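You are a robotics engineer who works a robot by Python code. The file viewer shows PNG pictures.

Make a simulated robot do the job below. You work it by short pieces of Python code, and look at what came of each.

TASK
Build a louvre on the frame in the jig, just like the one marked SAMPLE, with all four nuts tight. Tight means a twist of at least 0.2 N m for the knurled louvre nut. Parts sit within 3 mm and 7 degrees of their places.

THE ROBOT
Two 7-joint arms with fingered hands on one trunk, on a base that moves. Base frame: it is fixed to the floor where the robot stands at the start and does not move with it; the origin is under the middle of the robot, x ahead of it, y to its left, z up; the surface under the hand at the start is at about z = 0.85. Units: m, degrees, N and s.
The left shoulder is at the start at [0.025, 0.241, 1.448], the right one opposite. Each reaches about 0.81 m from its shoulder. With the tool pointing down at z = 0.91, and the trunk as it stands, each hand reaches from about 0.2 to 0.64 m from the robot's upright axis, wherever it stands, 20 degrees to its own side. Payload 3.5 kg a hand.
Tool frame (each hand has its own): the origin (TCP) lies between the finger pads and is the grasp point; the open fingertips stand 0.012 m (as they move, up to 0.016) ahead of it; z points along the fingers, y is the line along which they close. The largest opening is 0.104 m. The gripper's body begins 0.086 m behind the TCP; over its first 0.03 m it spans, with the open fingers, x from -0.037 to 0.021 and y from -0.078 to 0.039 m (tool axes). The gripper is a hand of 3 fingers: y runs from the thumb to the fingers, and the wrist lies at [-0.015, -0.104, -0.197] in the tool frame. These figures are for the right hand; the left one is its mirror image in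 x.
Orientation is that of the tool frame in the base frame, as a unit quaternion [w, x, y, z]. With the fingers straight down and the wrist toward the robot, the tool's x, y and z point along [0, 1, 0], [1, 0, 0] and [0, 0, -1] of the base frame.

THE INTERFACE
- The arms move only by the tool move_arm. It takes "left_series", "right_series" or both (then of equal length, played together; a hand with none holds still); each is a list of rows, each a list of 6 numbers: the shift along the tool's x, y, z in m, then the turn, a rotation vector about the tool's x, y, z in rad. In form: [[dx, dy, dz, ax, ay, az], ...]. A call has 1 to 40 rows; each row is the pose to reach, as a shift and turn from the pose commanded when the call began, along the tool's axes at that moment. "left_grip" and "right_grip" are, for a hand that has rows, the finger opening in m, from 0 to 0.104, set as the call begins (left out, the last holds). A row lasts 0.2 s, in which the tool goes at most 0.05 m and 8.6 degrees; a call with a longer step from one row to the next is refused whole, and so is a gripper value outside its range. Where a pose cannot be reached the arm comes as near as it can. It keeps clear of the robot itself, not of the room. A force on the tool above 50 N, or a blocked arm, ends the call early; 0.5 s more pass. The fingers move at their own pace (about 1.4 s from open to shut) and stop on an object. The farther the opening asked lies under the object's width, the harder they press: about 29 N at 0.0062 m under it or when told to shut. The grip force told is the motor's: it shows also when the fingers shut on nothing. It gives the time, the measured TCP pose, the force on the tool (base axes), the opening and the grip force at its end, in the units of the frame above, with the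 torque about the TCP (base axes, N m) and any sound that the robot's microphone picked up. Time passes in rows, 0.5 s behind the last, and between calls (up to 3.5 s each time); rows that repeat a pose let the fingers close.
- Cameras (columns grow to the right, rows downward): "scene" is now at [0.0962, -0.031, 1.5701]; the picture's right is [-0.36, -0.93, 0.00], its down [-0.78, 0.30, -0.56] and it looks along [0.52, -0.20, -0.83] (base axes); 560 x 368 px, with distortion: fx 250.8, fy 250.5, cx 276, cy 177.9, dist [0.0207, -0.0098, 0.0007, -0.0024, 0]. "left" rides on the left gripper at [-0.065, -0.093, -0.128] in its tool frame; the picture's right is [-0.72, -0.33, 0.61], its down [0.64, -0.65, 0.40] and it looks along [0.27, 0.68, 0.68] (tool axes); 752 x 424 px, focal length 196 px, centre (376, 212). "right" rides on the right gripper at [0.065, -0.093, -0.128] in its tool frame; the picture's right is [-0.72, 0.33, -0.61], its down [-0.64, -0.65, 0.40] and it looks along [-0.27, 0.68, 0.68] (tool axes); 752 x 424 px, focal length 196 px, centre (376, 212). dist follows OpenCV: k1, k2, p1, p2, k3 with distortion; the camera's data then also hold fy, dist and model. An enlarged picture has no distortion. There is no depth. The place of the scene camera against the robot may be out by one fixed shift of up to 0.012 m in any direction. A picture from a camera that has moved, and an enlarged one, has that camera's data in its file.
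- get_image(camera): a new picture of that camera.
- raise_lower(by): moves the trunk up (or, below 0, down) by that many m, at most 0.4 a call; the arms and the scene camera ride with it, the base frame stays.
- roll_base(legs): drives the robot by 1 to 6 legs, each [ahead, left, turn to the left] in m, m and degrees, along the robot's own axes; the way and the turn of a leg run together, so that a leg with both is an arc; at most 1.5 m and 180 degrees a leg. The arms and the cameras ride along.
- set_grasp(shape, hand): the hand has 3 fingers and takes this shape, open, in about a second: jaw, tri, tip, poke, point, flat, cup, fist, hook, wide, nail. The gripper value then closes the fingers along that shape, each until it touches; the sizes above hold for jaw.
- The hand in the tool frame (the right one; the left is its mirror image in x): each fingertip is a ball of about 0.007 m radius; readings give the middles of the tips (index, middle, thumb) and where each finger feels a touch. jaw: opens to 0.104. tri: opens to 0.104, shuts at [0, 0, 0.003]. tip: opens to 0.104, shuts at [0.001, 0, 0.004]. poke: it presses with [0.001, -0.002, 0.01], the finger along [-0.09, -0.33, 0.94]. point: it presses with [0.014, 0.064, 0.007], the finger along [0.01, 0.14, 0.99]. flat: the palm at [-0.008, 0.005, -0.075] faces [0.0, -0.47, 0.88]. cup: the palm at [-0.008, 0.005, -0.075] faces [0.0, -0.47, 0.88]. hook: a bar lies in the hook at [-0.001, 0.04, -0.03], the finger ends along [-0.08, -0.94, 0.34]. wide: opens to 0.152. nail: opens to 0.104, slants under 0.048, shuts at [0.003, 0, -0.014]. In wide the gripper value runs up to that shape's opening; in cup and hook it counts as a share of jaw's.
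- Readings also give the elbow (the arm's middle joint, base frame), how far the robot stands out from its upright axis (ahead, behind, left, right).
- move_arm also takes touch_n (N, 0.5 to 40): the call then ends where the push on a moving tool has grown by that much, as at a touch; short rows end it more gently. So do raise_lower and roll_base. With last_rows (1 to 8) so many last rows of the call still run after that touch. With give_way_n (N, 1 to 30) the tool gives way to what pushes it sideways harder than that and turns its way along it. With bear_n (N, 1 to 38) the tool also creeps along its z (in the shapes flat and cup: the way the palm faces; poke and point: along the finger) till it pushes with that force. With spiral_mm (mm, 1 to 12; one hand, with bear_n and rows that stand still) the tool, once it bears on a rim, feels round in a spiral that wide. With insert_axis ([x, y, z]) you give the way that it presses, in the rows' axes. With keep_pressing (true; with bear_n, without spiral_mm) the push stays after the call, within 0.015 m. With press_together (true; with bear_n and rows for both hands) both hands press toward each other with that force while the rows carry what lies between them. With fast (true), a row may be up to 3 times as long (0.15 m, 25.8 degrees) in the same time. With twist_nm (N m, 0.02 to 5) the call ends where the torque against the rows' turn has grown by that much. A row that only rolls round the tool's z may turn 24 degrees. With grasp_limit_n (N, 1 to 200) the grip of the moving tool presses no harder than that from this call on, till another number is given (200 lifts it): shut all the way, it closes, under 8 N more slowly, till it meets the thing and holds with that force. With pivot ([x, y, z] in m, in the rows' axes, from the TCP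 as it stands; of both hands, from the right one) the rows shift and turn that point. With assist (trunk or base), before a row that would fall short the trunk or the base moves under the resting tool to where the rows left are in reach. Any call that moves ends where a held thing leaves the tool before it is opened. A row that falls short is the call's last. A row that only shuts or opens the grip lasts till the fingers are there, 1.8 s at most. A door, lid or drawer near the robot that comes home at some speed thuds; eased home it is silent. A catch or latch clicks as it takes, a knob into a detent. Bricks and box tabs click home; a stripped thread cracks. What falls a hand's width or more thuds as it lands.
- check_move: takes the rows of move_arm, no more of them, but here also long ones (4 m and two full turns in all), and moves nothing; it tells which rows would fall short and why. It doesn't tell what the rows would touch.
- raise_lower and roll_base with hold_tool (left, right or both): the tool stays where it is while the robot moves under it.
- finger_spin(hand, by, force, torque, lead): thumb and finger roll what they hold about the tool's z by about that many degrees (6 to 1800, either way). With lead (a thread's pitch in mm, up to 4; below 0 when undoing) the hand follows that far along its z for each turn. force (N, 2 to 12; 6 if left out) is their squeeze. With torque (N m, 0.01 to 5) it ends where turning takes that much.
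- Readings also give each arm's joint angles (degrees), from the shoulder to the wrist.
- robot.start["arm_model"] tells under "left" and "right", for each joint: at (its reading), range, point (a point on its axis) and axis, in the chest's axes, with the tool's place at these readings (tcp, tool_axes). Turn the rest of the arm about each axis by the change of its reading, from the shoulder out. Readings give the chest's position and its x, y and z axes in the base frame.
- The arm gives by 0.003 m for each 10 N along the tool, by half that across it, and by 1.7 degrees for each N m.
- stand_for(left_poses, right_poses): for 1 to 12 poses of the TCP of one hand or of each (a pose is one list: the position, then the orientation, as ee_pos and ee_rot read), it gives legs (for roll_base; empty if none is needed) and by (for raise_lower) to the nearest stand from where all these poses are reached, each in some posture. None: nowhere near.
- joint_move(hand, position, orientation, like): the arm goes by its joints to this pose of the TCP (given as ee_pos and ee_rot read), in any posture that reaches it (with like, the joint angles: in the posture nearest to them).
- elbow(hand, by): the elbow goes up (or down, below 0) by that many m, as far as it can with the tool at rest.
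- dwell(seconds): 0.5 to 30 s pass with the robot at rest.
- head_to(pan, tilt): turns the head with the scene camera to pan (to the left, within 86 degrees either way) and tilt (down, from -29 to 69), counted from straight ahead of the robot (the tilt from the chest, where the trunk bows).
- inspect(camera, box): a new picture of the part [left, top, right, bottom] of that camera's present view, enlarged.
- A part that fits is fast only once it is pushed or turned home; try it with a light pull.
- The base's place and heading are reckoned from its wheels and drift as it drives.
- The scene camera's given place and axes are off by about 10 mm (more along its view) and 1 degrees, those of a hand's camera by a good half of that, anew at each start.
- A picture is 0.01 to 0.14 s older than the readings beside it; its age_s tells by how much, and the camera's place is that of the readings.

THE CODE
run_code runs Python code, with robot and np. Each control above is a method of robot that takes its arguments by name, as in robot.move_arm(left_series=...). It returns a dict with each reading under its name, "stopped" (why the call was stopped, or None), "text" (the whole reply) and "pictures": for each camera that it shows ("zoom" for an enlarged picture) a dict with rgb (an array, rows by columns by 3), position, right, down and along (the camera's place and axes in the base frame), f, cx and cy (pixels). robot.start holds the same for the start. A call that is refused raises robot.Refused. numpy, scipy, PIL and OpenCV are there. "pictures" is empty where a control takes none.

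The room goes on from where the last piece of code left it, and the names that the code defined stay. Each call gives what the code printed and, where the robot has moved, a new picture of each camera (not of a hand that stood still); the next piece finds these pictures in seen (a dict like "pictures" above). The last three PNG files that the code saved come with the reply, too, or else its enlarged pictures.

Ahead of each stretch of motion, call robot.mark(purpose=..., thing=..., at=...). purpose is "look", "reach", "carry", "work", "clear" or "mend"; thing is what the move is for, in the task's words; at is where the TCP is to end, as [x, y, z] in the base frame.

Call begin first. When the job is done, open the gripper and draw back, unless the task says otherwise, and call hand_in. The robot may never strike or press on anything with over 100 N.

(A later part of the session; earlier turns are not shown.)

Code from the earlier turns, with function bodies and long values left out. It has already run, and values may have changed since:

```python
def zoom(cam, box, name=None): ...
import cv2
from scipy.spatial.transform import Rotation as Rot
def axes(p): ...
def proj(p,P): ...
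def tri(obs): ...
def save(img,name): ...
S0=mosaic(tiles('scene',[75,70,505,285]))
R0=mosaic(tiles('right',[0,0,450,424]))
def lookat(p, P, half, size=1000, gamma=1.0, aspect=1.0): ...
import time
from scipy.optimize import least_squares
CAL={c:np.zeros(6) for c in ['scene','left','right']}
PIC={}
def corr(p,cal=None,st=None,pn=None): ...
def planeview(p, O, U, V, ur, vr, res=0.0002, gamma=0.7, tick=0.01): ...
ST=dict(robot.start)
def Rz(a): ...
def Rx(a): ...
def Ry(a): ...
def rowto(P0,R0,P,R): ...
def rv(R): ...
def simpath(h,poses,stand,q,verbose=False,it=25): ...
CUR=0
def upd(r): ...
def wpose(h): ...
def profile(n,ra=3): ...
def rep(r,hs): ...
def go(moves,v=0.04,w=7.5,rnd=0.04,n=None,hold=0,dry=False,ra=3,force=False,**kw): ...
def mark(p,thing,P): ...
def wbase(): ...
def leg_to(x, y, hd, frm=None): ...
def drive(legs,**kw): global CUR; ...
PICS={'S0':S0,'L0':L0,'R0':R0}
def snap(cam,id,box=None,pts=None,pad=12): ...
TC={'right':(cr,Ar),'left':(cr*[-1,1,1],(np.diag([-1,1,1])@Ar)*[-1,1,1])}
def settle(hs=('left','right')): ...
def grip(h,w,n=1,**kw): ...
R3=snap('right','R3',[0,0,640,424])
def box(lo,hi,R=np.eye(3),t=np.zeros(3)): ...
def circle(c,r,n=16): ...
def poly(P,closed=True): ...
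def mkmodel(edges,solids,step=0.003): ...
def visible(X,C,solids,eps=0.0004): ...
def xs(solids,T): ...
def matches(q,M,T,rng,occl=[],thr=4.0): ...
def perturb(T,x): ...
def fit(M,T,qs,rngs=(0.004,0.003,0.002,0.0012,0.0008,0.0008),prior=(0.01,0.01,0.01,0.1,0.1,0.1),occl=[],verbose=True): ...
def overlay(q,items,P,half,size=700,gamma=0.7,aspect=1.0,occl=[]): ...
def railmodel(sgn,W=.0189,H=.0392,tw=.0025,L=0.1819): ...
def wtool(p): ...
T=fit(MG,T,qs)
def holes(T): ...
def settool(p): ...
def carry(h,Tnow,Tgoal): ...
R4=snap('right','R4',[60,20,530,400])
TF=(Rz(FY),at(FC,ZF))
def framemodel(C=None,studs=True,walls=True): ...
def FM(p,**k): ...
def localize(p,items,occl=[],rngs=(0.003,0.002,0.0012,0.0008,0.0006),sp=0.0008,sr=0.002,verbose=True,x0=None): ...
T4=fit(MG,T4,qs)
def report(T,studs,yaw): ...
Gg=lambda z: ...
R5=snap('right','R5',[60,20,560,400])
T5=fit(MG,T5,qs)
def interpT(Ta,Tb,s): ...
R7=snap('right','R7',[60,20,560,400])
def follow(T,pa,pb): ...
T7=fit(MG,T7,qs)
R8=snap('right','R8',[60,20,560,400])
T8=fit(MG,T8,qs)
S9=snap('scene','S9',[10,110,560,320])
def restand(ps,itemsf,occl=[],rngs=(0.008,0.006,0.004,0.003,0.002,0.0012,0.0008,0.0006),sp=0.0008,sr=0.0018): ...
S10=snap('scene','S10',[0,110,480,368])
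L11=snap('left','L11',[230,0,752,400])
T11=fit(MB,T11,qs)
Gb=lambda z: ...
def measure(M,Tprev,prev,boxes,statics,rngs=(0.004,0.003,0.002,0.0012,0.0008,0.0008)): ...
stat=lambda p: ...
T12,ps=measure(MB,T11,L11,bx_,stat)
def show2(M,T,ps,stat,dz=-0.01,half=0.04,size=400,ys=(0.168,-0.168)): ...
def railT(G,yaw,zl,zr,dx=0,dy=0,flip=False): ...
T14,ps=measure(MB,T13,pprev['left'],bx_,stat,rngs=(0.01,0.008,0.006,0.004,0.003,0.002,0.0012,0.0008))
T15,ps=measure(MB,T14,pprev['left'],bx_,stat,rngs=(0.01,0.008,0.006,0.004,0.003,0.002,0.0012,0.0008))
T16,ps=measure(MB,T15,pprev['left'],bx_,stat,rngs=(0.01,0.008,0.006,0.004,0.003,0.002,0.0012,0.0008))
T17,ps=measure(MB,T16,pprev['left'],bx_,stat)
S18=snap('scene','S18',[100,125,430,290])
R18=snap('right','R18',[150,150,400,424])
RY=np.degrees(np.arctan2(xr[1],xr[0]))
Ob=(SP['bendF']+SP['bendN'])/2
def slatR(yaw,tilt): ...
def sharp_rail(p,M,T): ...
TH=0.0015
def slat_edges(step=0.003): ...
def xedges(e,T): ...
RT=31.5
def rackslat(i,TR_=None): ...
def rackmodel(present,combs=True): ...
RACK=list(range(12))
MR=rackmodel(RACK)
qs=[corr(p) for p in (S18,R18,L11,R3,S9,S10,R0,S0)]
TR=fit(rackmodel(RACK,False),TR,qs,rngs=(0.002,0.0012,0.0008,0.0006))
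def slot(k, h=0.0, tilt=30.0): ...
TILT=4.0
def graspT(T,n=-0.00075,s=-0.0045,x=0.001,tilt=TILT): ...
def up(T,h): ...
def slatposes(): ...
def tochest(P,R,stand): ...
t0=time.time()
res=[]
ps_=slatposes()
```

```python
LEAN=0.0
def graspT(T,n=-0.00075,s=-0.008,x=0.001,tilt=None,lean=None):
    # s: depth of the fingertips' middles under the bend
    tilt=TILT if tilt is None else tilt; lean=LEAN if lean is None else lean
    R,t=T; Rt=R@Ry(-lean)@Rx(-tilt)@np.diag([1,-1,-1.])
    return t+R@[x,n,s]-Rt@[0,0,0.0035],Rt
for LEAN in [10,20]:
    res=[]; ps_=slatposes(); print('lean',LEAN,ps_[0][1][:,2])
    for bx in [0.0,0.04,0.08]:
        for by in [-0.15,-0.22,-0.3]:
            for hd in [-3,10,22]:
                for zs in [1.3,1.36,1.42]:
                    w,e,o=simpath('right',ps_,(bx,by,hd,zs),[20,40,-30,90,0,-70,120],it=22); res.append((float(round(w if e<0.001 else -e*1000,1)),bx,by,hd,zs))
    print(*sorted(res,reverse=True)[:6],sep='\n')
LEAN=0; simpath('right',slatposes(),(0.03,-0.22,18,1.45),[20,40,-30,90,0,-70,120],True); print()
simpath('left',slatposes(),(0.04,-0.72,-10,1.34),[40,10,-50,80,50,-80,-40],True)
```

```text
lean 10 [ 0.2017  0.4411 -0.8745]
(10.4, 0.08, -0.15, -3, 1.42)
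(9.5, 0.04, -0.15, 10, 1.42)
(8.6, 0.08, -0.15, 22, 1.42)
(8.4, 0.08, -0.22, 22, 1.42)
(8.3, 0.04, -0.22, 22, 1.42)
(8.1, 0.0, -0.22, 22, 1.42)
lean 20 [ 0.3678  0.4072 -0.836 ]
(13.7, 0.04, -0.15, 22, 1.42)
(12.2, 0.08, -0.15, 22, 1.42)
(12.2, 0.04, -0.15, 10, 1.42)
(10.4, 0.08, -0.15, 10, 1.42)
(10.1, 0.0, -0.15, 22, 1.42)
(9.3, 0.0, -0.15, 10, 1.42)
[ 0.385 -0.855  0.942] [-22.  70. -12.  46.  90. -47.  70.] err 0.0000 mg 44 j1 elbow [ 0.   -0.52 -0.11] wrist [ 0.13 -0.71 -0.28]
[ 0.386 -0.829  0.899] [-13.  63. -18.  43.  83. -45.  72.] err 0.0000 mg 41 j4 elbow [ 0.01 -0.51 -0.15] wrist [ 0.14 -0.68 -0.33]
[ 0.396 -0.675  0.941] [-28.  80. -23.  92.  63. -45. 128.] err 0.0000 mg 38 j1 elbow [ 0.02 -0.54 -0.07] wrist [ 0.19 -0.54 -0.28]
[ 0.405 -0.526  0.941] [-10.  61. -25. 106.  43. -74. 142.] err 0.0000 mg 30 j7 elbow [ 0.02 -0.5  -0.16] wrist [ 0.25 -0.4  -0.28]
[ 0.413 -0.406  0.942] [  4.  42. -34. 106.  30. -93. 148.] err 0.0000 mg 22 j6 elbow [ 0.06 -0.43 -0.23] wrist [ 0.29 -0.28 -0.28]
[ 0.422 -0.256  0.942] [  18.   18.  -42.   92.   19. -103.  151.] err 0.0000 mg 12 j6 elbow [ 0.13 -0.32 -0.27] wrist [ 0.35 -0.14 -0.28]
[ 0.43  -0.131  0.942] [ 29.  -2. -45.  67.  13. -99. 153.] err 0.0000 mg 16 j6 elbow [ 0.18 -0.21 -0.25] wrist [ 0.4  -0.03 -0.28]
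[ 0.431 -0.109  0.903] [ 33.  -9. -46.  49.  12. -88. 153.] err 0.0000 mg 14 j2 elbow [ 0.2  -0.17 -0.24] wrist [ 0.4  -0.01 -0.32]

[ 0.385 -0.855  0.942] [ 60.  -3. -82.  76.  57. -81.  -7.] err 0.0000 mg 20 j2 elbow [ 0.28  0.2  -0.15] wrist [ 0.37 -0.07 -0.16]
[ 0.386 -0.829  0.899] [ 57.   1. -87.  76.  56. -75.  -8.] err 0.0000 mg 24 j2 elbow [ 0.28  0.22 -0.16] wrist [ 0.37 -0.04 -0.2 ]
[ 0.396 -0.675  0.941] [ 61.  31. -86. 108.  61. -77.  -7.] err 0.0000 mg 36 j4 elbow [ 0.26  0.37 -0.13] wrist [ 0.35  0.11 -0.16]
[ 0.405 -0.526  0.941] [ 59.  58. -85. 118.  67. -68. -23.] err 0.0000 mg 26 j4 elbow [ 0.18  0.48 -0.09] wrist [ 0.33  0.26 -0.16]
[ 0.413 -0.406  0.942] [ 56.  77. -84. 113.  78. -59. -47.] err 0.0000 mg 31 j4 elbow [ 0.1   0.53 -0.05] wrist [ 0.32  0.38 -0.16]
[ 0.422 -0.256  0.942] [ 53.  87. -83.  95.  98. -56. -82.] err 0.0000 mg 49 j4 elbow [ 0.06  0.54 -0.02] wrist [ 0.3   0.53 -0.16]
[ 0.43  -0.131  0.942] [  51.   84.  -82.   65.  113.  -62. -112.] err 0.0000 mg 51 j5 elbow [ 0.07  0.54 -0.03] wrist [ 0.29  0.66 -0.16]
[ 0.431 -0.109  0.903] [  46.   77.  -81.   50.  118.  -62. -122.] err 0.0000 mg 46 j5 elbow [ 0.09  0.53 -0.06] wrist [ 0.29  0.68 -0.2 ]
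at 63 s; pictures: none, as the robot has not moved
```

```python
a=lookat(corr(dict(seen['scene'],cam='scene',stand=CUR)),[0.3,-0.95,0.0],0.5,600); 
p=corr(dict(seen['scene'],cam='scene',stand=CUR))
z=zoom('scene',[320,190,470,288]); q=corr(dict(z,cam='scene',stand=CUR))
img=z['rgb'].copy()
for th in np.linspace(0,2*np.pi,120):
    u,v=proj(q,[0.02+0.245*np.cos(th),-0.70+0.245*np.sin(th),0.0])[0]; cv2.circle(img,(int(u),int(v)),1,(255,0,0),-1)
save(img,'a.png')
Cst=(0.02,-0.70,-15.0)
settle(); P,R=wpose('left'); bx,by,bh=wbase()
def here(Pw,Rw,stand):
    # the pose now that becomes (Pw,Rw) after the drive to stand
    bx,by,bh=wbase(); dR=Rz(bh-stand[2]); return np.array([bx,by,0])+dR@(np.array(Pw)-[stand[0],stand[1],0]),dR@Rw
Pg,Rg_=graspT(up(rackslat(11),0.11)); Pl,Rl=here(Pg,Rg_,Cst); print(Pl,Pg)
Pr=np.array([bx,by,0])+Rz(bh)@[0.36,-0.36,1.08]
mv={'left':[(P+[0,0,0.07],R),(Pl,Rl)],'right':[(Pr,wpose('right')[1])]}
go(mv,dry=True)
```

```text
[ 0.3894 -0.3983  0.9928] [ 0.3828 -0.8864  0.9928]
NOT MOVED 16 rows: every row is in reach
left fingertips at the last pose, as now bent (base frame): [[0.386, -0.416, 0.979], [0.404, -0.414, 0.978], [0.386, -0.375, 1.001]]
right fingertips at the last pose, as now bent (base frame): [[0.36, -0.636, 1.076], [0.372, -0.647, 1.076], [0.308, -0.704, 1.077]]
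at 63 s; pictures: scene, a.png
```

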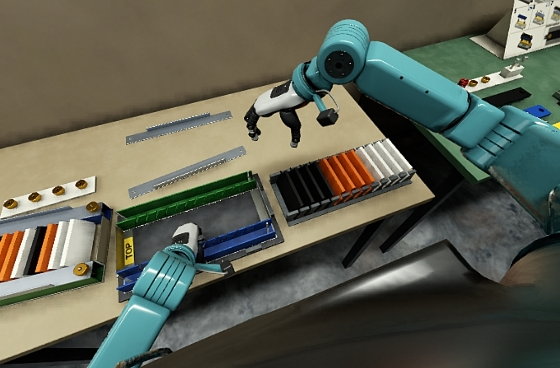

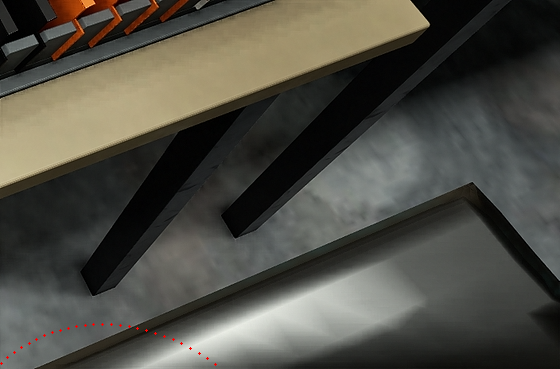

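```python
mark('clear','blue rail',Pl)
r=grip('left',0.06)
r=go(mv,v=0.035)
mark('reach','white slat',graspT(rackslat(11))[0])
r=drive([leg_to(*Cst)])
r=upd(robot.head_to(pan=30,tilt=54)); print(ST['head pan, tilt'],ST['left_elbow'])
```

```text
t 65.3 stopped: None
left [ 0.3455 -0.2298  0.8821] yaw -3.91 z [ 0.001 -0.016 -1.   ] F [0.0, 0.8, 0.0] T [0.04, 0.01, 0.0] w 0.0625 g 0.0 q [1.1, 14.8, -44.3, 113.8, -16.5, -76.0, 47.6]
  | left_mean force: [0.11, -0.16, -0.32]
  | right_mean force: [-0.14, 0.24, 0.25]
  | left joints allow a turn about the tool's z of: [250.0, -30.0]
[[-0.0058, 0.0384, 0.0062], [0.0116, 0.0373, 0.0045], [-0.0001, -0.0377, 0.0033]]
t 69.0 stopped: None
left [ 0.39   -0.3983  0.993 ] yaw -81.79 z [-0.068  0.455 -0.888] F [-0.2, -0.5, -0.6] T [0.05, -0.02, 0.02] w 0.0625 g 0.0 q [59.4, -9.4, -69.3, 66.9, 51.6, -88.6, -11.2]
right [ 0.3364 -0.6688  1.081 ] yaw 49.18 z [ 0.002  0.006 -1.   ] F [0.6, 0.1, -0.5] T [0.0, 0.0, 0.01] w 0.0695 g 0.0 q [16.3, 95.0, -31.5, 116.9, 111.3, -40.7, -41.3]
  | left joints allow a turn about the tool's z of: [30.0, -80.0]
  | right joints allow a turn about the tool's z of: [10.0, -170.0]
t 71.4 stopped: None
left [ 0.3864 -0.8868  0.9932] yaw -93.22 z [ 0.022  0.462 -0.887] F [0.2, -0.7, 0.6] T [0.03, -0.02, 0.03] w 0.0625 g 0.1 q [59.3, -9.5, -69.3, 67.0, 51.5, -88.6, -11.1]
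right [ 0.2798 -1.1407  1.0805] yaw 37.68 z [ 0.006  0.008 -1.   ] F [-0.1, -0.6, -0.1] T [0.04, -0.03, 0.03] w 0.0695 g 0.0 q [16.4, 95.2, -31.6, 116.9, 111.6, -40.7, -41.5]
base [  0.0249  -0.6959 -14.7568] chest [0.0374, -0.7057, 1.3478]
[29.9, 54.0] [0.3412, -0.6141, 1.1924]
at 73 s; pictures: scene, right, left
```

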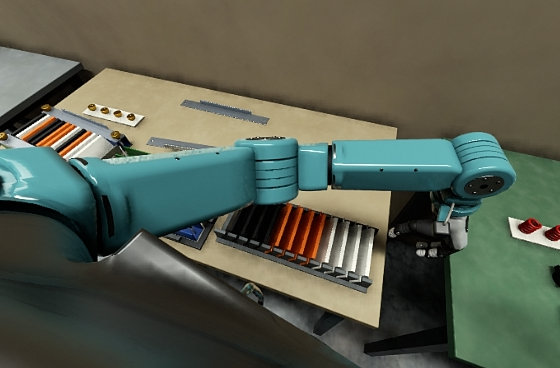

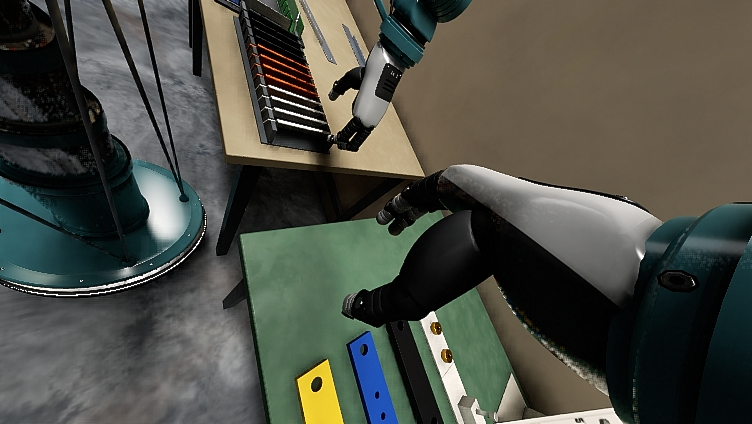

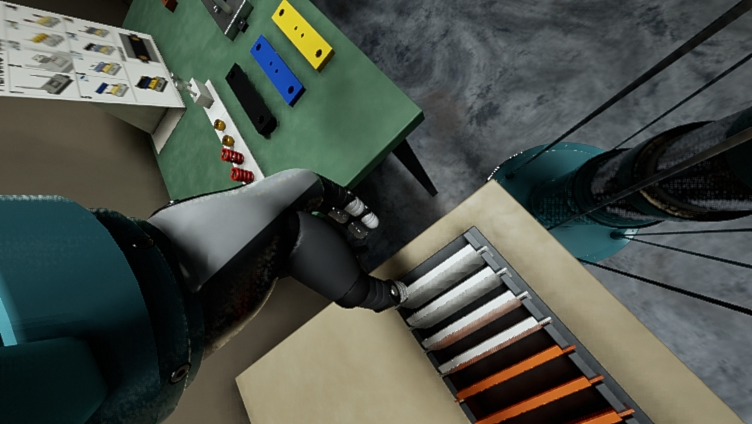

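```python
S19=snap('scene','S19',[200,190,400,300]); L19=snap('left','L19',[380,210,660,424]); R19=snap('right','R19',[220,0,350,165])
MRs=rackmodel(RACK,False)
restand([S19,L19,R19],lambda p:[(MRs,TR)])
a=planeview(corr(L19),TR[1]+[0,0,-0.0107],-TR[0][:,1],TR[0][:,0],(0.2,0.38),(-0.08,0.08),0.00015,tick=0.005)
save(a,'a.png')
```

```text
stand 4 [-2.29  0.84] 0.072
  S19 2505 inl 0.78 [-1.68  1.17  0.56] [0.046 0.14  0.006]
  L19 1426 inl 0.71 [ 0.52 -0.66  0.78] [-0.254 -0.122 -0.028]
  R19 2313 inl 0.81 [ 1.15 -0.51  2.55] [-0.124  0.117 -0.112]
at 73 s; pictures: a.png
```

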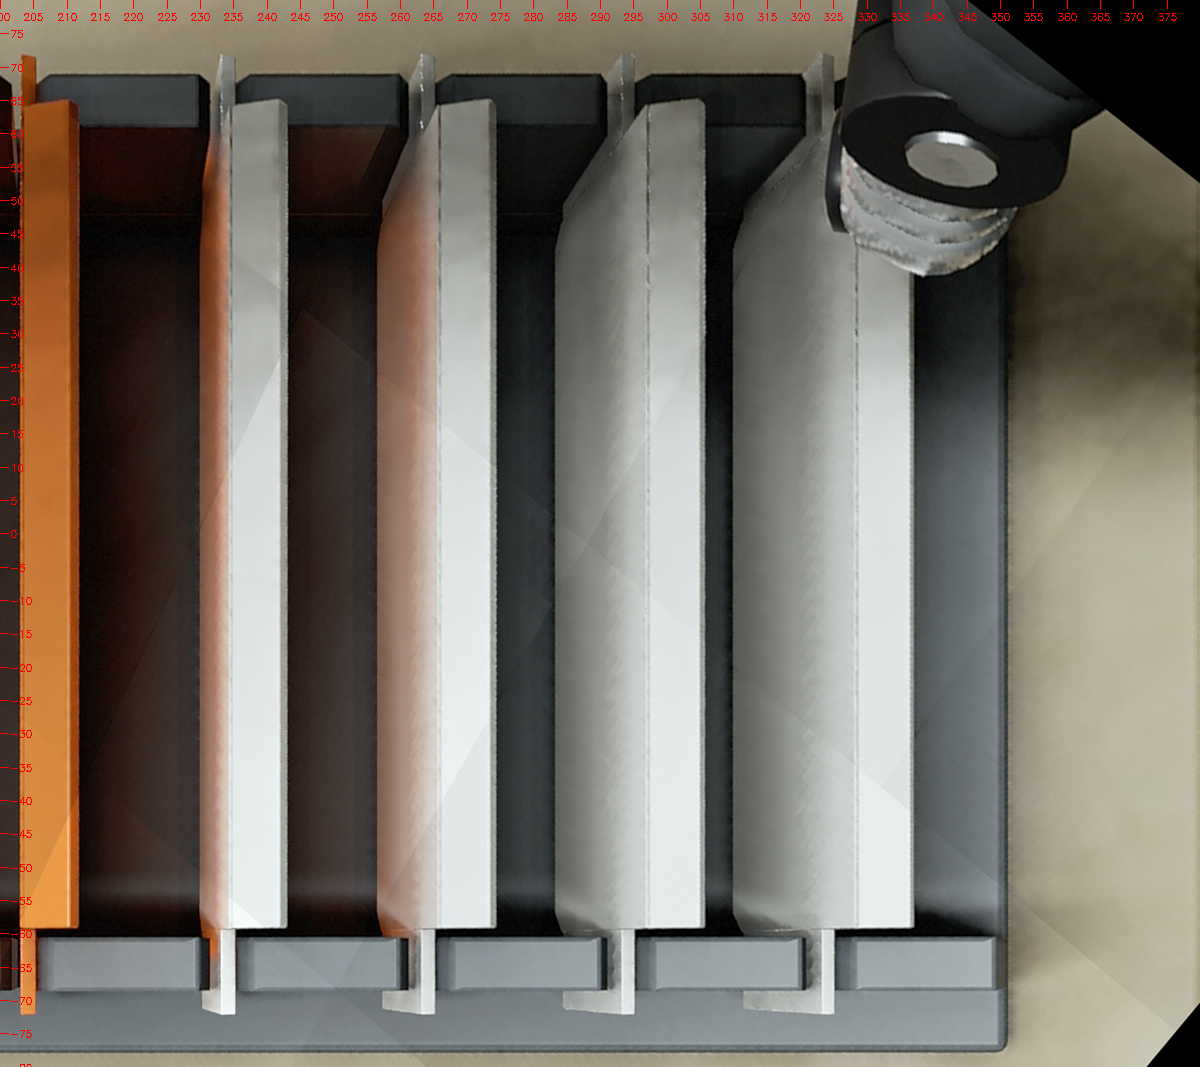

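```python
def rackmodel(present,combs=True,skip=()):
    e=[];so=[]
    for i in present:
        T=(Rx(RT),np.array([0,-0.03*i,0])); ee,ss=slat_edges(0.005); so+=xs(ss,T)
        if i not in skip: e+=xedges(ee,T)
    zt=-0.0107
    for g in (-1,1):
        x0,x1=sorted([g*0.0608,g*0.0688])
        for i in range(-1,12):
            y1=0.0405 if i<0 else 0.0018-0.03*i; y0=-0.0197-0.03*i+(0.0009 if i==11 else 0)
            so.append(box([x0,y0,zt-0.004],[x1,y1,zt-0.0002]))
            if combs: e+=[((x,y0+0.001,zt),(x,y1-0.001,zt),0.003) for x in (x0,x1)]+[((x0,y0,zt),(x1,y0,zt),0.002)]
        so.append(box([x0,-0.349,-0.055],[x1,0.040,zt-0.004]))
    return mkmodel(e,so)
settool(L19)
r=go({'left':[graspT(up(rackslat(11),0.028),n=-0.0028)]},v=0.02,left_grip=0.013,hold=1); print(ST['left_fingertips'])
S20=snap('scene','S20',[300,170,470,300]); L20=snap('left','L20',[250,130,640,424]); R20=snap('right','R20',[250,40,400,165])
MR=rackmodel(RACK)
for p in (S20,L20,R20): localize(p,[(MR,TR)])
Pt,Rt=wtool(L20); Ts=rackslat(11); tips=np.array(ST['left_fingertips'])@Rt.T+Pt; print('tips in slat',((tips-Ts[1])@Ts[0]*1000).round(1))
def balls(q,P,half,tips,size=600,items=[],gamma=0.6):
    v=lookat(q,P,half,size,gamma); img=overlay(q,items,P,half,size,gamma) if items else np.ascontiguousarray(v['rgb'])
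    for t in tips:
        u,w=proj(v,t)[0]; cv2.circle(img,(int(u),int(w)),int(0.007*v['f']/np.linalg.norm(t-v['position'])),(0,255,0),1,cv2.LINE_AA)
    return img
save(np.hstack([balls(corr(p),Pt,0.05,tips,560,[(MR,TR)]) for p in (S20,L20,R20)]),'a.png')
```

```text
t 74.8 stopped: None
left [ 0.3858 -0.8441  0.9197] yaw -93.79 z [ 0.029  0.46  -0.888] F [-0.4, 0.6, 0.1] T [0.01, 0.01, 0.0] w 0.0124 g 0.0 q [60.1, -0.6, -84.8, 70.6, 59.1, -74.8, -7.9]
  | left joints allow a turn about the tool's z of: [40.0, -90.0]
[[-0.0065, 0.0128, 0.0038], [0.0111, 0.0127, 0.004], [0.0003, -0.0137, 0.0027]]
S20 loc n 1396 inl 0.76 [-0.52  1.94  0.03] [-0.003  0.178 -0.026]
L20 loc n 1206 inl 0.57 [-0.18 -6.57 -1.66] [ 1.237 -0.166  0.017]
R20 loc n 2040 inl 0.70 [-0.13  0.04  0.81] [-0.103 -0.124 -0.113]
tips in slat [[ -5.2 -16.8  20.4]
 [ 12.4 -16.7  20.2]
 [  1.7   9.7  20.2]]
at 75 s; pictures: scene, left, a.png
```

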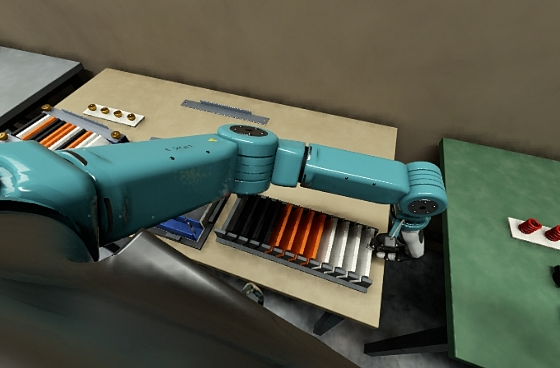

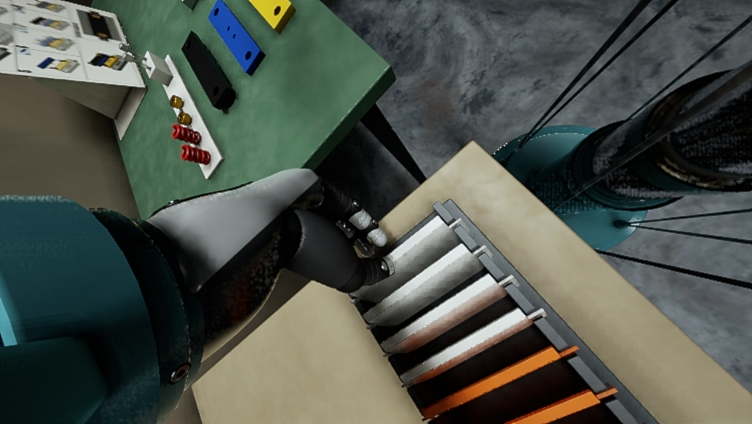

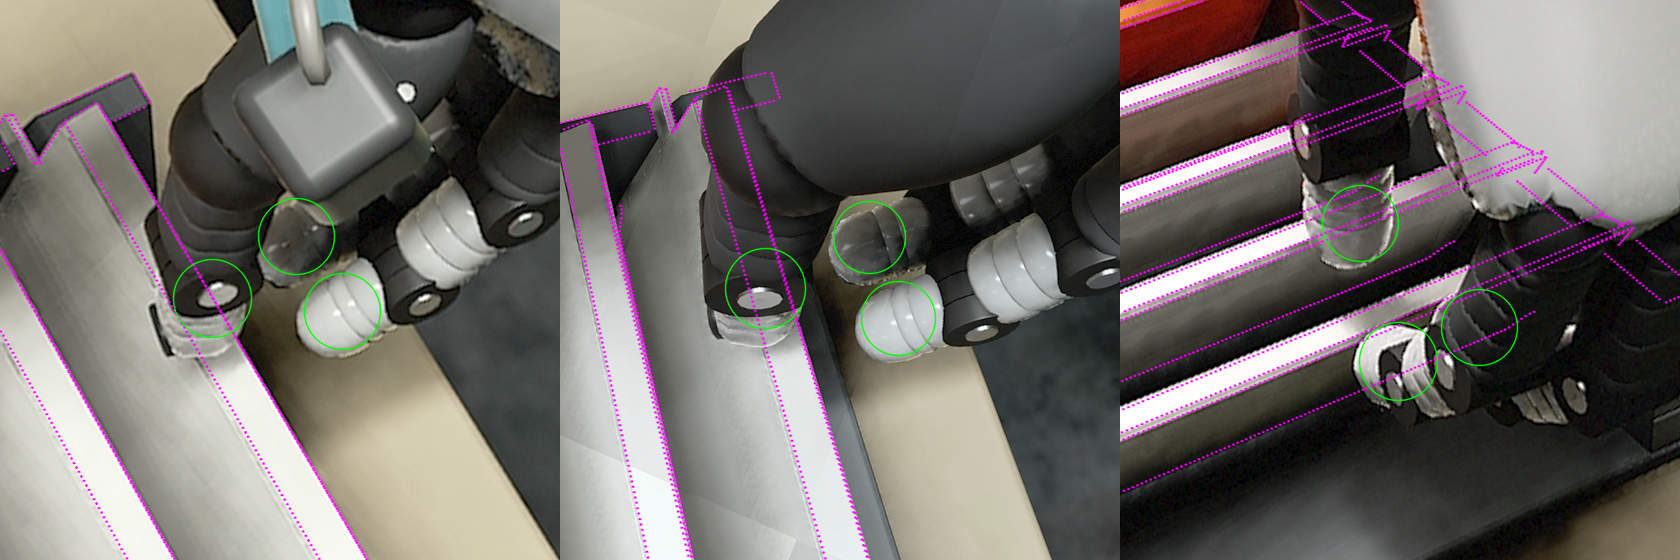

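```python
def mixloss(n,c=0.5):
    def loss(z):
        rho=np.empty((3,len(z))); t=1+z/c; rho[0]=c*np.log(t); rho[1]=1/t; rho[2]=-1/(c*t*t)
        rho[0,:n]=z[:n]; rho[1,:n]=1; rho[2,:n]=0; return rho
    return loss
def localize(p,items,occl=[],rngs=(0.003,0.002,0.0012,0.0008,0.0006),sp=0.001,sr=0.0018,verbose=True,x0=None,neff=150):
    x=np.zeros(6) if x0 is None else x0.copy(); xp=x.copy(); pr=np.r_[[sp]*3,[sr]*3]
    for rng in rngs:
        q=corr(p,pn=x); ms=[]
        for i,(M,T) in enumerate(items):
            oc=occl+sum([xs(M2['solids'],T2) for j,(M2,T2) in enumerate(items) if j!=i],[])
            ix,m,n,ppm=matches(q,M,T,rng,oc); ms.append((M['X'][ix]@T[0].T+T[1],m,n,ppm))
        X,m,n,ppm=[np.concatenate([a[k] for a in ms]) for k in range(4)]
        w=np.sqrt(max(1,len(X)/neff))
        def f(x): return np.r_[(x-xp)/pr*w,((proj(corr(p,pn=x),X)-m)*n).sum(1)/np.maximum(ppm*rng*0.25,0.6)/2]
        x=least_squares(f,x,x_scale=0.001,loss=mixloss(6)).x
    PIC[p['id']]=x
    if verbose: r=f(x)[6:]*2; print(p['id'],'loc n',len(X),'inl %.2f'%(np.abs(r)<1.5).mean(),(x[:3]*1000).round(2),np.degrees(x[3:]).round(3))
def handsolids(h,P=None,R=None):
    if P is None: P,R=wpose(h)
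    g=1 if h=='right' else -1; w=max(0,ST[h+'_width'])/2
    def b(lo,hi,Rl=np.eye(3),tl=np.zeros(3)):
        lo=np.array(lo,float); hi=np.array(hi,float); lo[0],hi[0]=sorted([g*lo[0],g*hi[0]]); return box(lo,hi,Rl,tl)
    so=[b([-.012,-w-.02,-.02],[.012,-w,.013]),b([-.014,-w*.6-.04,-.085],[.016,-w*.6-.008,-.015]),b([-.021,w,-.015],[.016,w+.025,.013]),b([-.024,w*.5+.012,-.075],[.02,w*.5+.045,-.01]),b([-.035,-.075,-.16],[.022,.04,-.065])]
    return xs(so,(R,P))
for p in (S19,L19,R19): localize(p,[(MR,TR)],handsolids('left',*wtool(L19)))
for p in (S20,L20,R20): localize(p,[(MR,TR)],handsolids('left'))
Pt,Rt=wtool(L20); tips=np.array(ST['left_fingertips'])@Rt.T+Pt; print('tips in slat',((tips-Ts[1])@Ts[0]*1000).round(1))
print(Pt-wpose('left')[0],np.degrees(rv(Rt@wpose('left')[1].T)))
VV=[lookat(corr(p),Pt+Rt@[0,0.008,-0.015],0.055,560,0.55) for p in (S20,L20,R20)]
save(np.hstack([balls(corr(p),Pt+Rt@[0,0.008,-0.015],0.055,tips,560,gamma=0.55) for p in (S20,L20,R20)]),'a.png')
```

```text
S19 loc n 2956 inl 0.74 [-1.54  0.8   0.3 ] [0.073 0.136 0.031]
L19 loc n 1668 inl 0.69 [ 0.81 -1.18  0.44] [-0.128 -0.064 -0.011]
R19 loc n 2605 inl 0.71 [0.78 0.22 0.03] [-0.024 -0.057 -0.075]
S20 loc n 1345 inl 0.76 [-1.01  0.86 -0.36] [ 0.09   0.122 -0.005]
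L20 loc n 981 inl 0.60 [ 0.48 -1.78  0.66] [-0.058  0.008  0.001]
R20 loc n 1747 inl 0.73 [ 0.75 -0.11  0.26] [-0.029 -0.057 -0.073]
tips in slat [[ -5.1 -14.4  22.4]
 [ 12.5 -14.4  22.1]
 [  1.8  12.1  21.6]]
[ 0.0001 -0.0013  0.0041] [0.0198 0.0192 0.0828]
at 75 s; pictures: a.png
```

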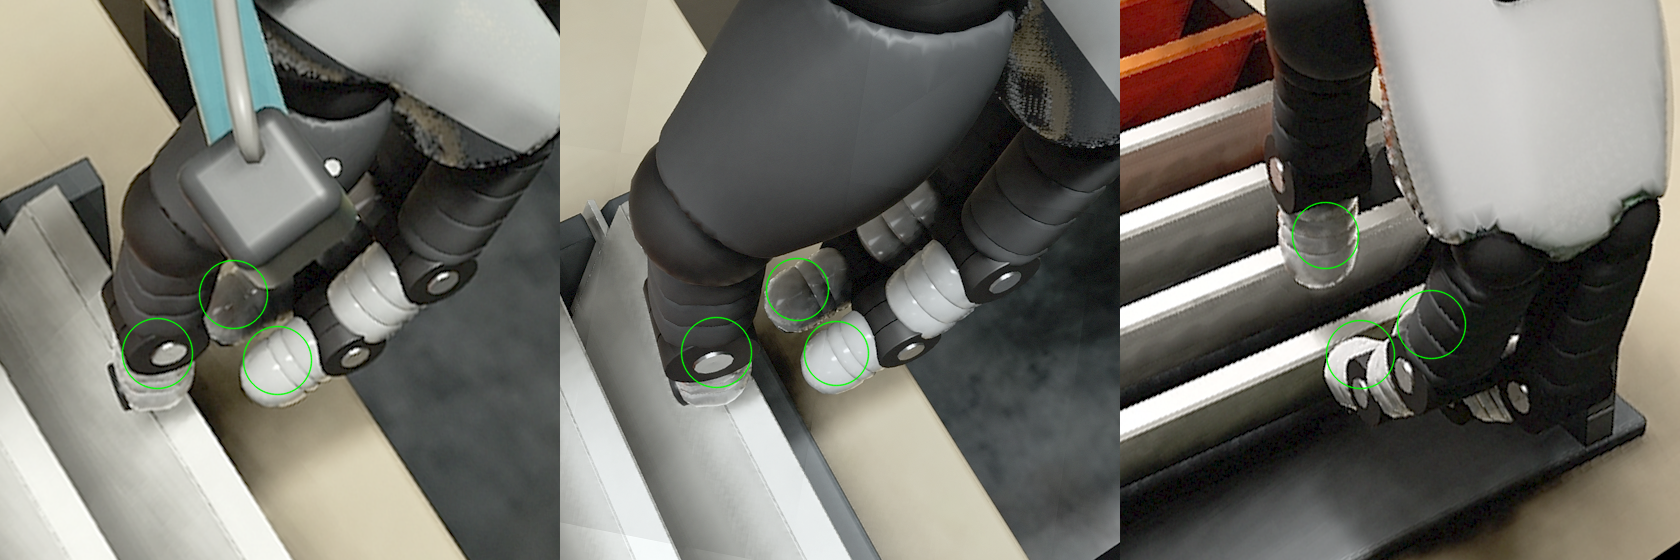

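```python
DZ=-0.003
def Tstand(s): return Rot.from_rotvec([0,0,s[2]]).as_matrix(),np.array([s[0],s[1],DZ])
CAL0={k:v.copy() for k,v in CAL.items()}
for h in ('left','right'): CAL[h][:3]+=TC[h][1].T@np.array([0,0,DZ])
CAL['scene'][:3]+=axes(S9)@np.array([0,0,-DZ])
for p in (S19,L19,R19): localize(p,[(MR,TR)],handsolids('left',*wtool(L19)))
for p in (S20,L20,R20): localize(p,[(MR,TR)],handsolids('left'))
Pt,Rt=wtool(L20); tips=np.array(ST['left_fingertips'])@Rt.T+Pt; print('tips in slat',((tips-Ts[1])@Ts[0]*1000).round(1))
save(np.hstack([balls(corr(p),Pt+Rt@[0,0.003,0],0.028,tips,560,gamma=0.55) for p in (S20,L20,R20)]),'a.png')
save(np.hstack([overlay(corr(L20),[(MR,TR)],Ts[1]+Ts[0]@[x,0.01,-0.015],0.03,800,occl=handsolids('left')) for x in (-0.055,0.05)]),'b.png')
```

```text
S19 loc n 2959 inl 0.76 [-1.56  0.81  0.34] [0.076 0.131 0.029]
L19 loc n 1670 inl 0.70 [0.86 0.02 0.61] [-0.091 -0.07  -0.005]
R19 loc n 2602 inl 0.71 [0.78 0.24 0.05] [-0.025 -0.057 -0.075]
S20 loc n 1342 inl 0.76 [-0.98  0.88 -0.33] [0.089 0.118 0.001]
L20 loc n 1317 inl 0.61 [ 0.31 -1.08 -0.22] [-0.103 -0.027 -0.039]
R20 loc n 1727 inl 0.73 [ 0.71 -0.09  0.27] [-0.032 -0.059 -0.075]
tips in slat [[ -5.2 -15.9  18.8]
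 [ 12.4 -15.9  18.6]
 [  1.7  10.5  18.1]]
at 75 s; pictures: a.png, b.png
```

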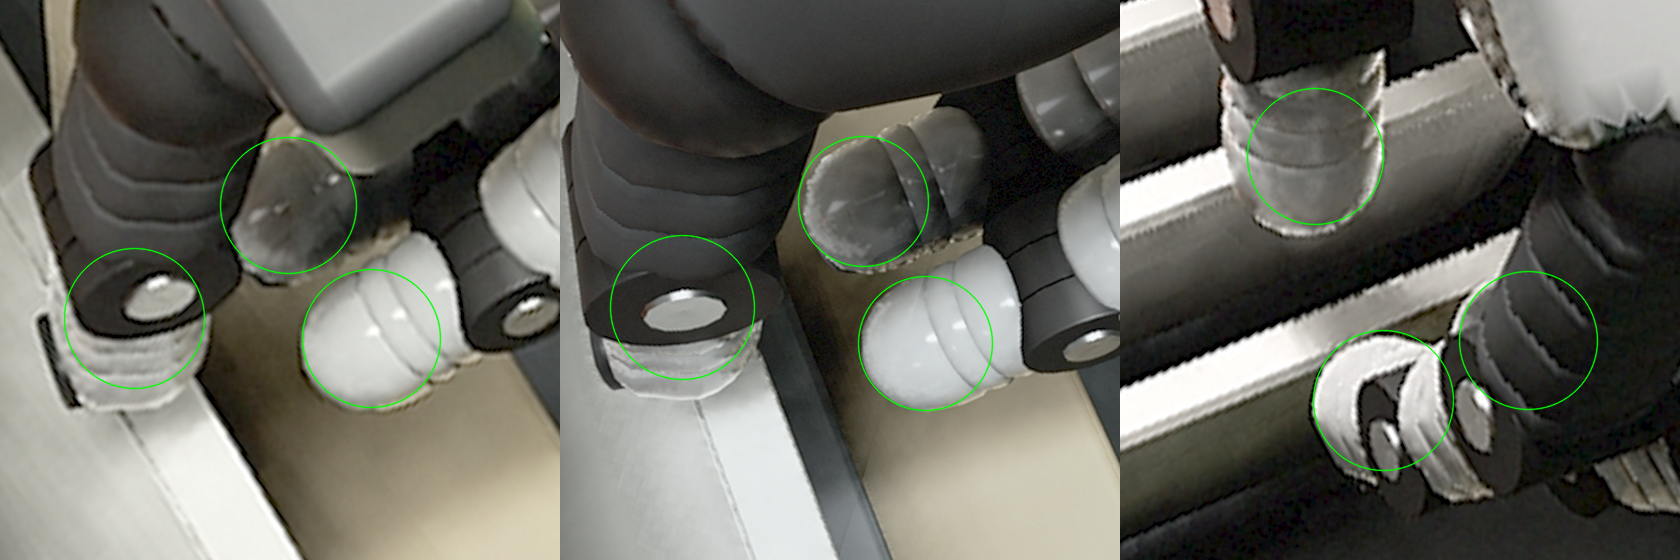

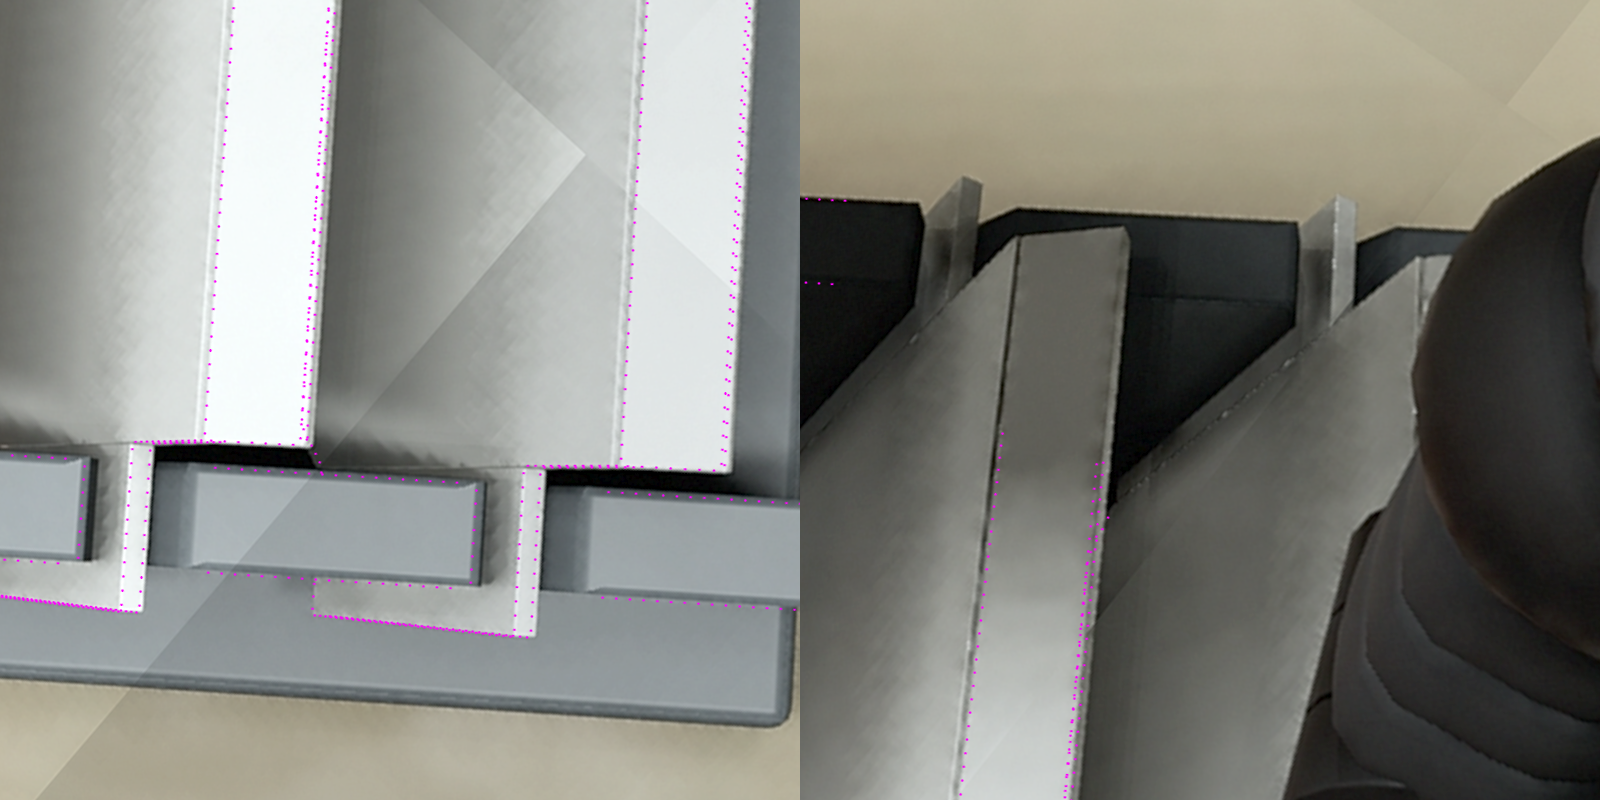

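```python
VV=[lookat(corr(p),np.array(Pt)+Rt@[0,0.008,-0.015],0.055,560,0.55) for p in (S20,L20,R20)]
TH=0.002
def slat_edges(step=0.003):
    a,b=0.0592,0.0722; st,sb,s0=-0.0130,-0.0463,-0.0507; ln,ls=-0.0056,0.0054; e=[]
    for n in (0,-TH):
        for g in (-1,1):
            P=[(g*a,n,0),(g*a,n,st),(g*b,n,st),(g*b,n,sb),(g*a,n,sb),(g*0.0555,n,s0)]
            e+=[(p,q,0.001) for p,q in poly(P,False)]
        e.append(((-0.0555,n,s0),(0.0555,n,s0),step))
    d=TH*0.707
    e+=[((-a,0,0),(a,0,0),step),((-a,ln,ls),(a,ln,ls),step),((-a,ln-d,ls-d),(a,ln-d,ls-d),step)]
    for g in (-1,1): e+=[((g*a,0,0),(g*a,ln,ls),0.001),((g*b,0,st),(g*b,-TH,st),0.0007)]
    so=[box([-a,-TH,s0],[a,0,0]),box([-b,-TH,sb],[b,0,st]),box([-a,-TH,0],[a,0,0.0078],Rx(45))]
    return e,so
MS=mkmodel(*slat_edges())
def handsolids(h,P=None,R=None):
    if P is None: P,R=wpose(h)
    g=1 if h=='right' else -1; w=max(0,ST[h+'_width'])/2
    def b(lo,hi):
        lo=np.array(lo,float); hi=np.array(hi,float); lo[0],hi[0]=sorted([g*lo[0],g*hi[0]]); return box(lo,hi)
    so=[b([-.009,-w-.017,-.015],[.009,-w,.011]),b([-.009,-w*.7-.03,-.04],[.01,-w*.7-.012,-.012]),b([-.01,-.042,-.085],[.012,-.018,-.04]),b([-.019,w,-.008],[.014,w+.022,.011]),b([-.022,w*.6+.015,-.06],[.018,w*.6+.04,-.005]),b([-.03,-.07,-.16],[.018,.036,-.075])]
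    return xs(so,(R,P))
TRo=TR
TR=fit(rackmodel(RACK,False),(TR[0],TR[1]+TR[0]@[0,0.0003,0]),[corr(p) for p in (S18,R18,L11,R3,S9,S10,R0,S0)],rngs=(0.0012,0.0008,0.0006),prior=(0.002,)*3+(0.003,)*3)
MR=rackmodel(RACK)
for p in (S20,L20,R20): localize(p,[(MR,TR)],handsolids('left'))
Pt,Rt=wtool(L20); Ts=rackslat(11); tips=np.array(ST['left_fingertips'])@Rt.T+Pt; print('tips in slat',((tips-Ts[1])@Ts[0]*1000).round(1))
save(np.hstack([overlay(corr(L20),[(MR,TR)],Ts[1]+Ts[0]@[x,0.01,-0.015],0.03,800,occl=handsolids('left')) for x in (-0.055,0.05)]),'b.png')
save(np.hstack([v['rgb'] for v in VV]),'a.png')
```

```text
fit n [2742, 930, 659, 327, 2578, 2602, 2500, 2700] inl 0.68 d [-0.02 -0.13 -0.05] [-0.01  0.02  0.02] sd [0.01 0.01 0.01] [0.   0.01 0.  ]
S20 loc n 1546 inl 0.81 [-1.1   0.74  0.01] [0.075 0.114 0.03 ]
L20 loc n 1575 inl 0.80 [ 0.25 -1.24 -0.65] [-0.056 -0.077 -0.014]
R20 loc n 1970 inl 0.77 [ 0.7  -0.56  0.08] [-0.001 -0.027 -0.099]
tips in slat [[ -5.2 -16.3  18.6]
 [ 12.4 -16.3  18.4]
 [  1.6  10.2  17.8]]
at 75 s; pictures: b.png, a.png
```

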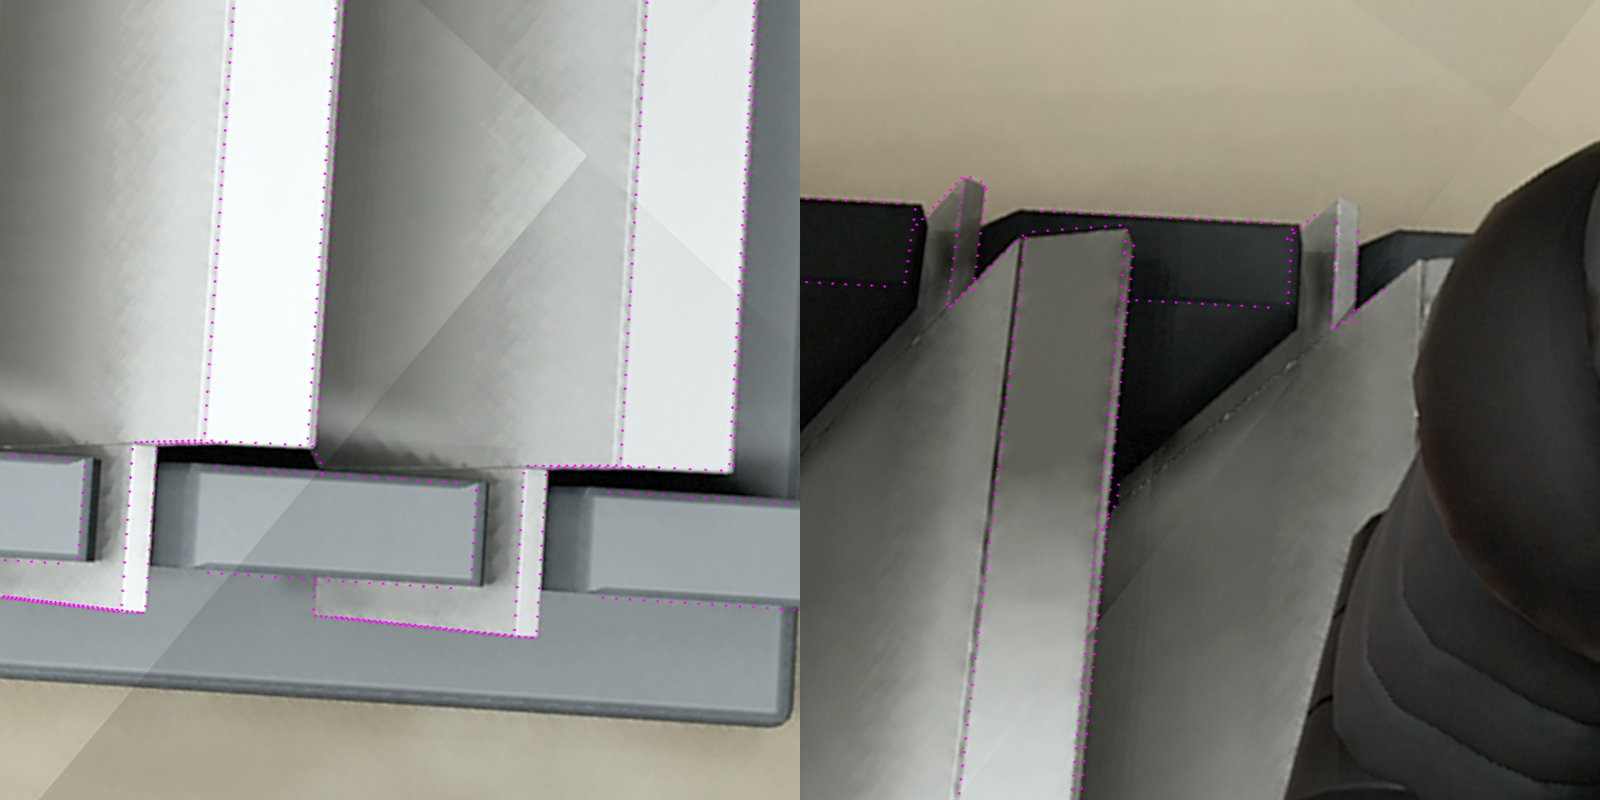

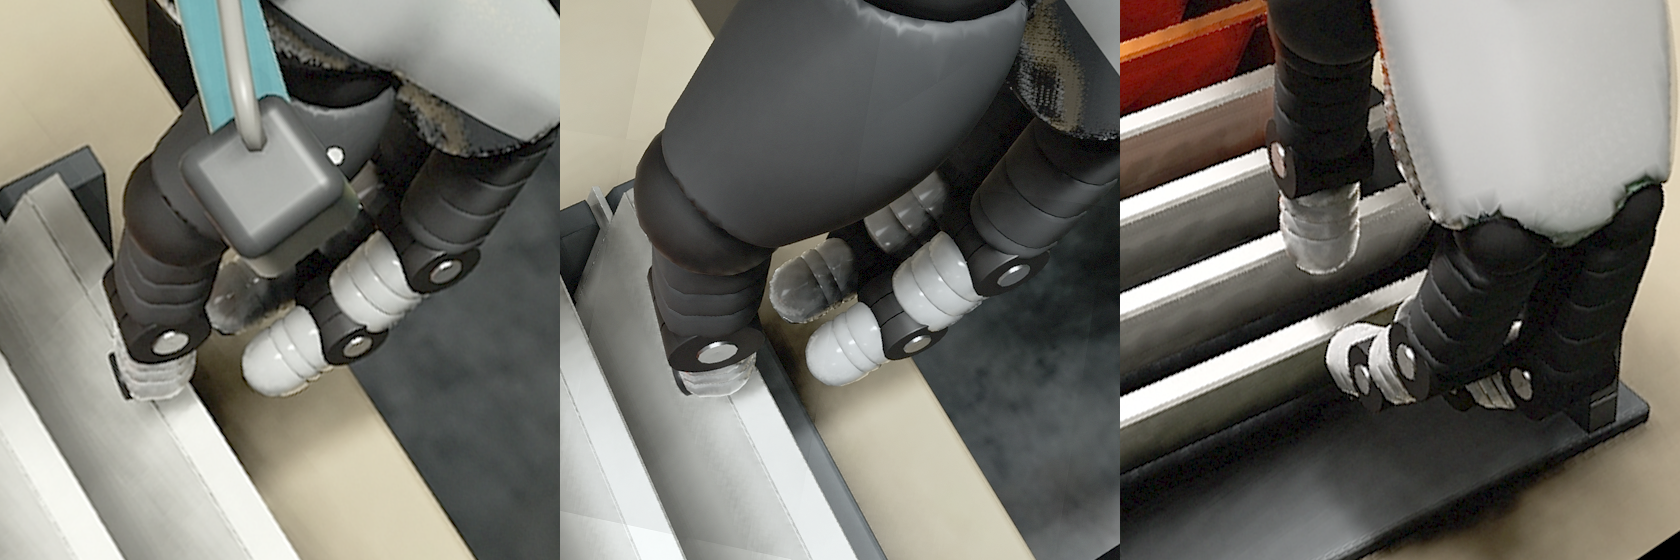

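```python
for k,pp in {'DIP':[(356,344),(917,343),(1364,377)],'PIP':[(446,269),(1015,273),(1406,359)],'thumbIP':[(169,343),(718,354),(1278,160)]}.items():
    X,e=tri([(v,u-560*i,w) for i,(v,(u,w)) in enumerate(zip(VV,pp))]); print(k,(Rt.T@(X-Pt)*1000).round(1),np.round(np.array(e)*1000,2))
print(ST['left_fingertips'])
```

```text
DIP [-14.9  21.3  -9.7] [0.42 0.4  0.04]
PIP [-17.5  29.1 -34.3] [0.4  0.38 0.23]
thumbIP [ -9.5 -25.2 -16. ] [0.44 0.44 0.13]
[[-0.0065, 0.0128, 0.0038], [0.0111, 0.0127, 0.004], [0.0003, -0.0137, 0.0027]]
at 75 s; pictures: none, as the robot has not moved
```

```python
def graspT(T,n=-0.002,s=-0.0078,x=0.0,tilt=None):
    # n, s: where the middle between the fingertips is to lie on the slat
    tilt=TILT if tilt is None else tilt
    R,t=T; Rt=R@Rx(-tilt)@np.diag([1,-1,-1.])
    return t+R@[x,n,s]-Rt@[0,-0.0005,0.0034],Rt
def rows_to(h,poses):
    P0,R0_=wpose(h); return [rowto(P0,R0_,P,R) for P,R in poses]
def lerp(a,b,s): return a[0]+(b[0]-a[0])*s,Rot.from_rotvec(rv(b[1]@a[1].T)*s).as_matrix()@a[1]
settool(L20)
a=graspT(up(Ts,0.024),n=-0.003); b=graspT(Ts,n=-0.003)
r=upd(robot.move_arm(left_series=rows_to('left',[lerp(a,b,s) for s in np.r_[0,profile(6,2)]]),touch_n=3)); rep(r,['left'])
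if r['stopped'] is None:
    r=upd(robot.move_arm(left_series=[[0,-0.001,0,0,0,0]]*4,left_grip=0.0)); rep(r,['left']); print(ST['left_fingertips'])
```

```text
t 76.6 stopped: None
left [ 0.3846 -0.8306  0.8968] yaw -93.79 z [ 0.029  0.46  -0.888] F [0.4, -0.9, 0.0] T [0.02, 0.02, 0.02] w 0.0123 g 0.0 q [57.9, 1.2, -85.8, 70.8, 57.6, -72.6, -8.6]
  | left joints allow a turn about the tool's z of: [40.0, -90.0]
t 77.9 stopped: None
left [ 0.3851 -0.8289  0.8962] yaw -93.57 z [ 0.028  0.46  -0.888] F [1.2, 0.7, 0.0] T [-0.01, -0.04, 0.07] w 0.0 g 28.9 q [57.8, 1.5, -85.8, 71.1, 57.6, -72.6, -8.6]
  | left_mean force: [0.28, 0.51, -0.19]
  | left_touch: [[-0.0069, -0.0007, 0.0027], [0.0093, -0.0008, 0.0019], [-0.0005, -0.0022, 0.002]]
  | right_mean force: [-0.34, -0.18, -0.43]
  | left joints allow a turn about the tool's z of: [40.0, -90.0]
[[-0.0075, 0.0032, 0.0035], [0.0102, 0.0055, 0.0022], [-0.0002, -0.0062, 0.0021]]
at 78 s; pictures: scene, left
```

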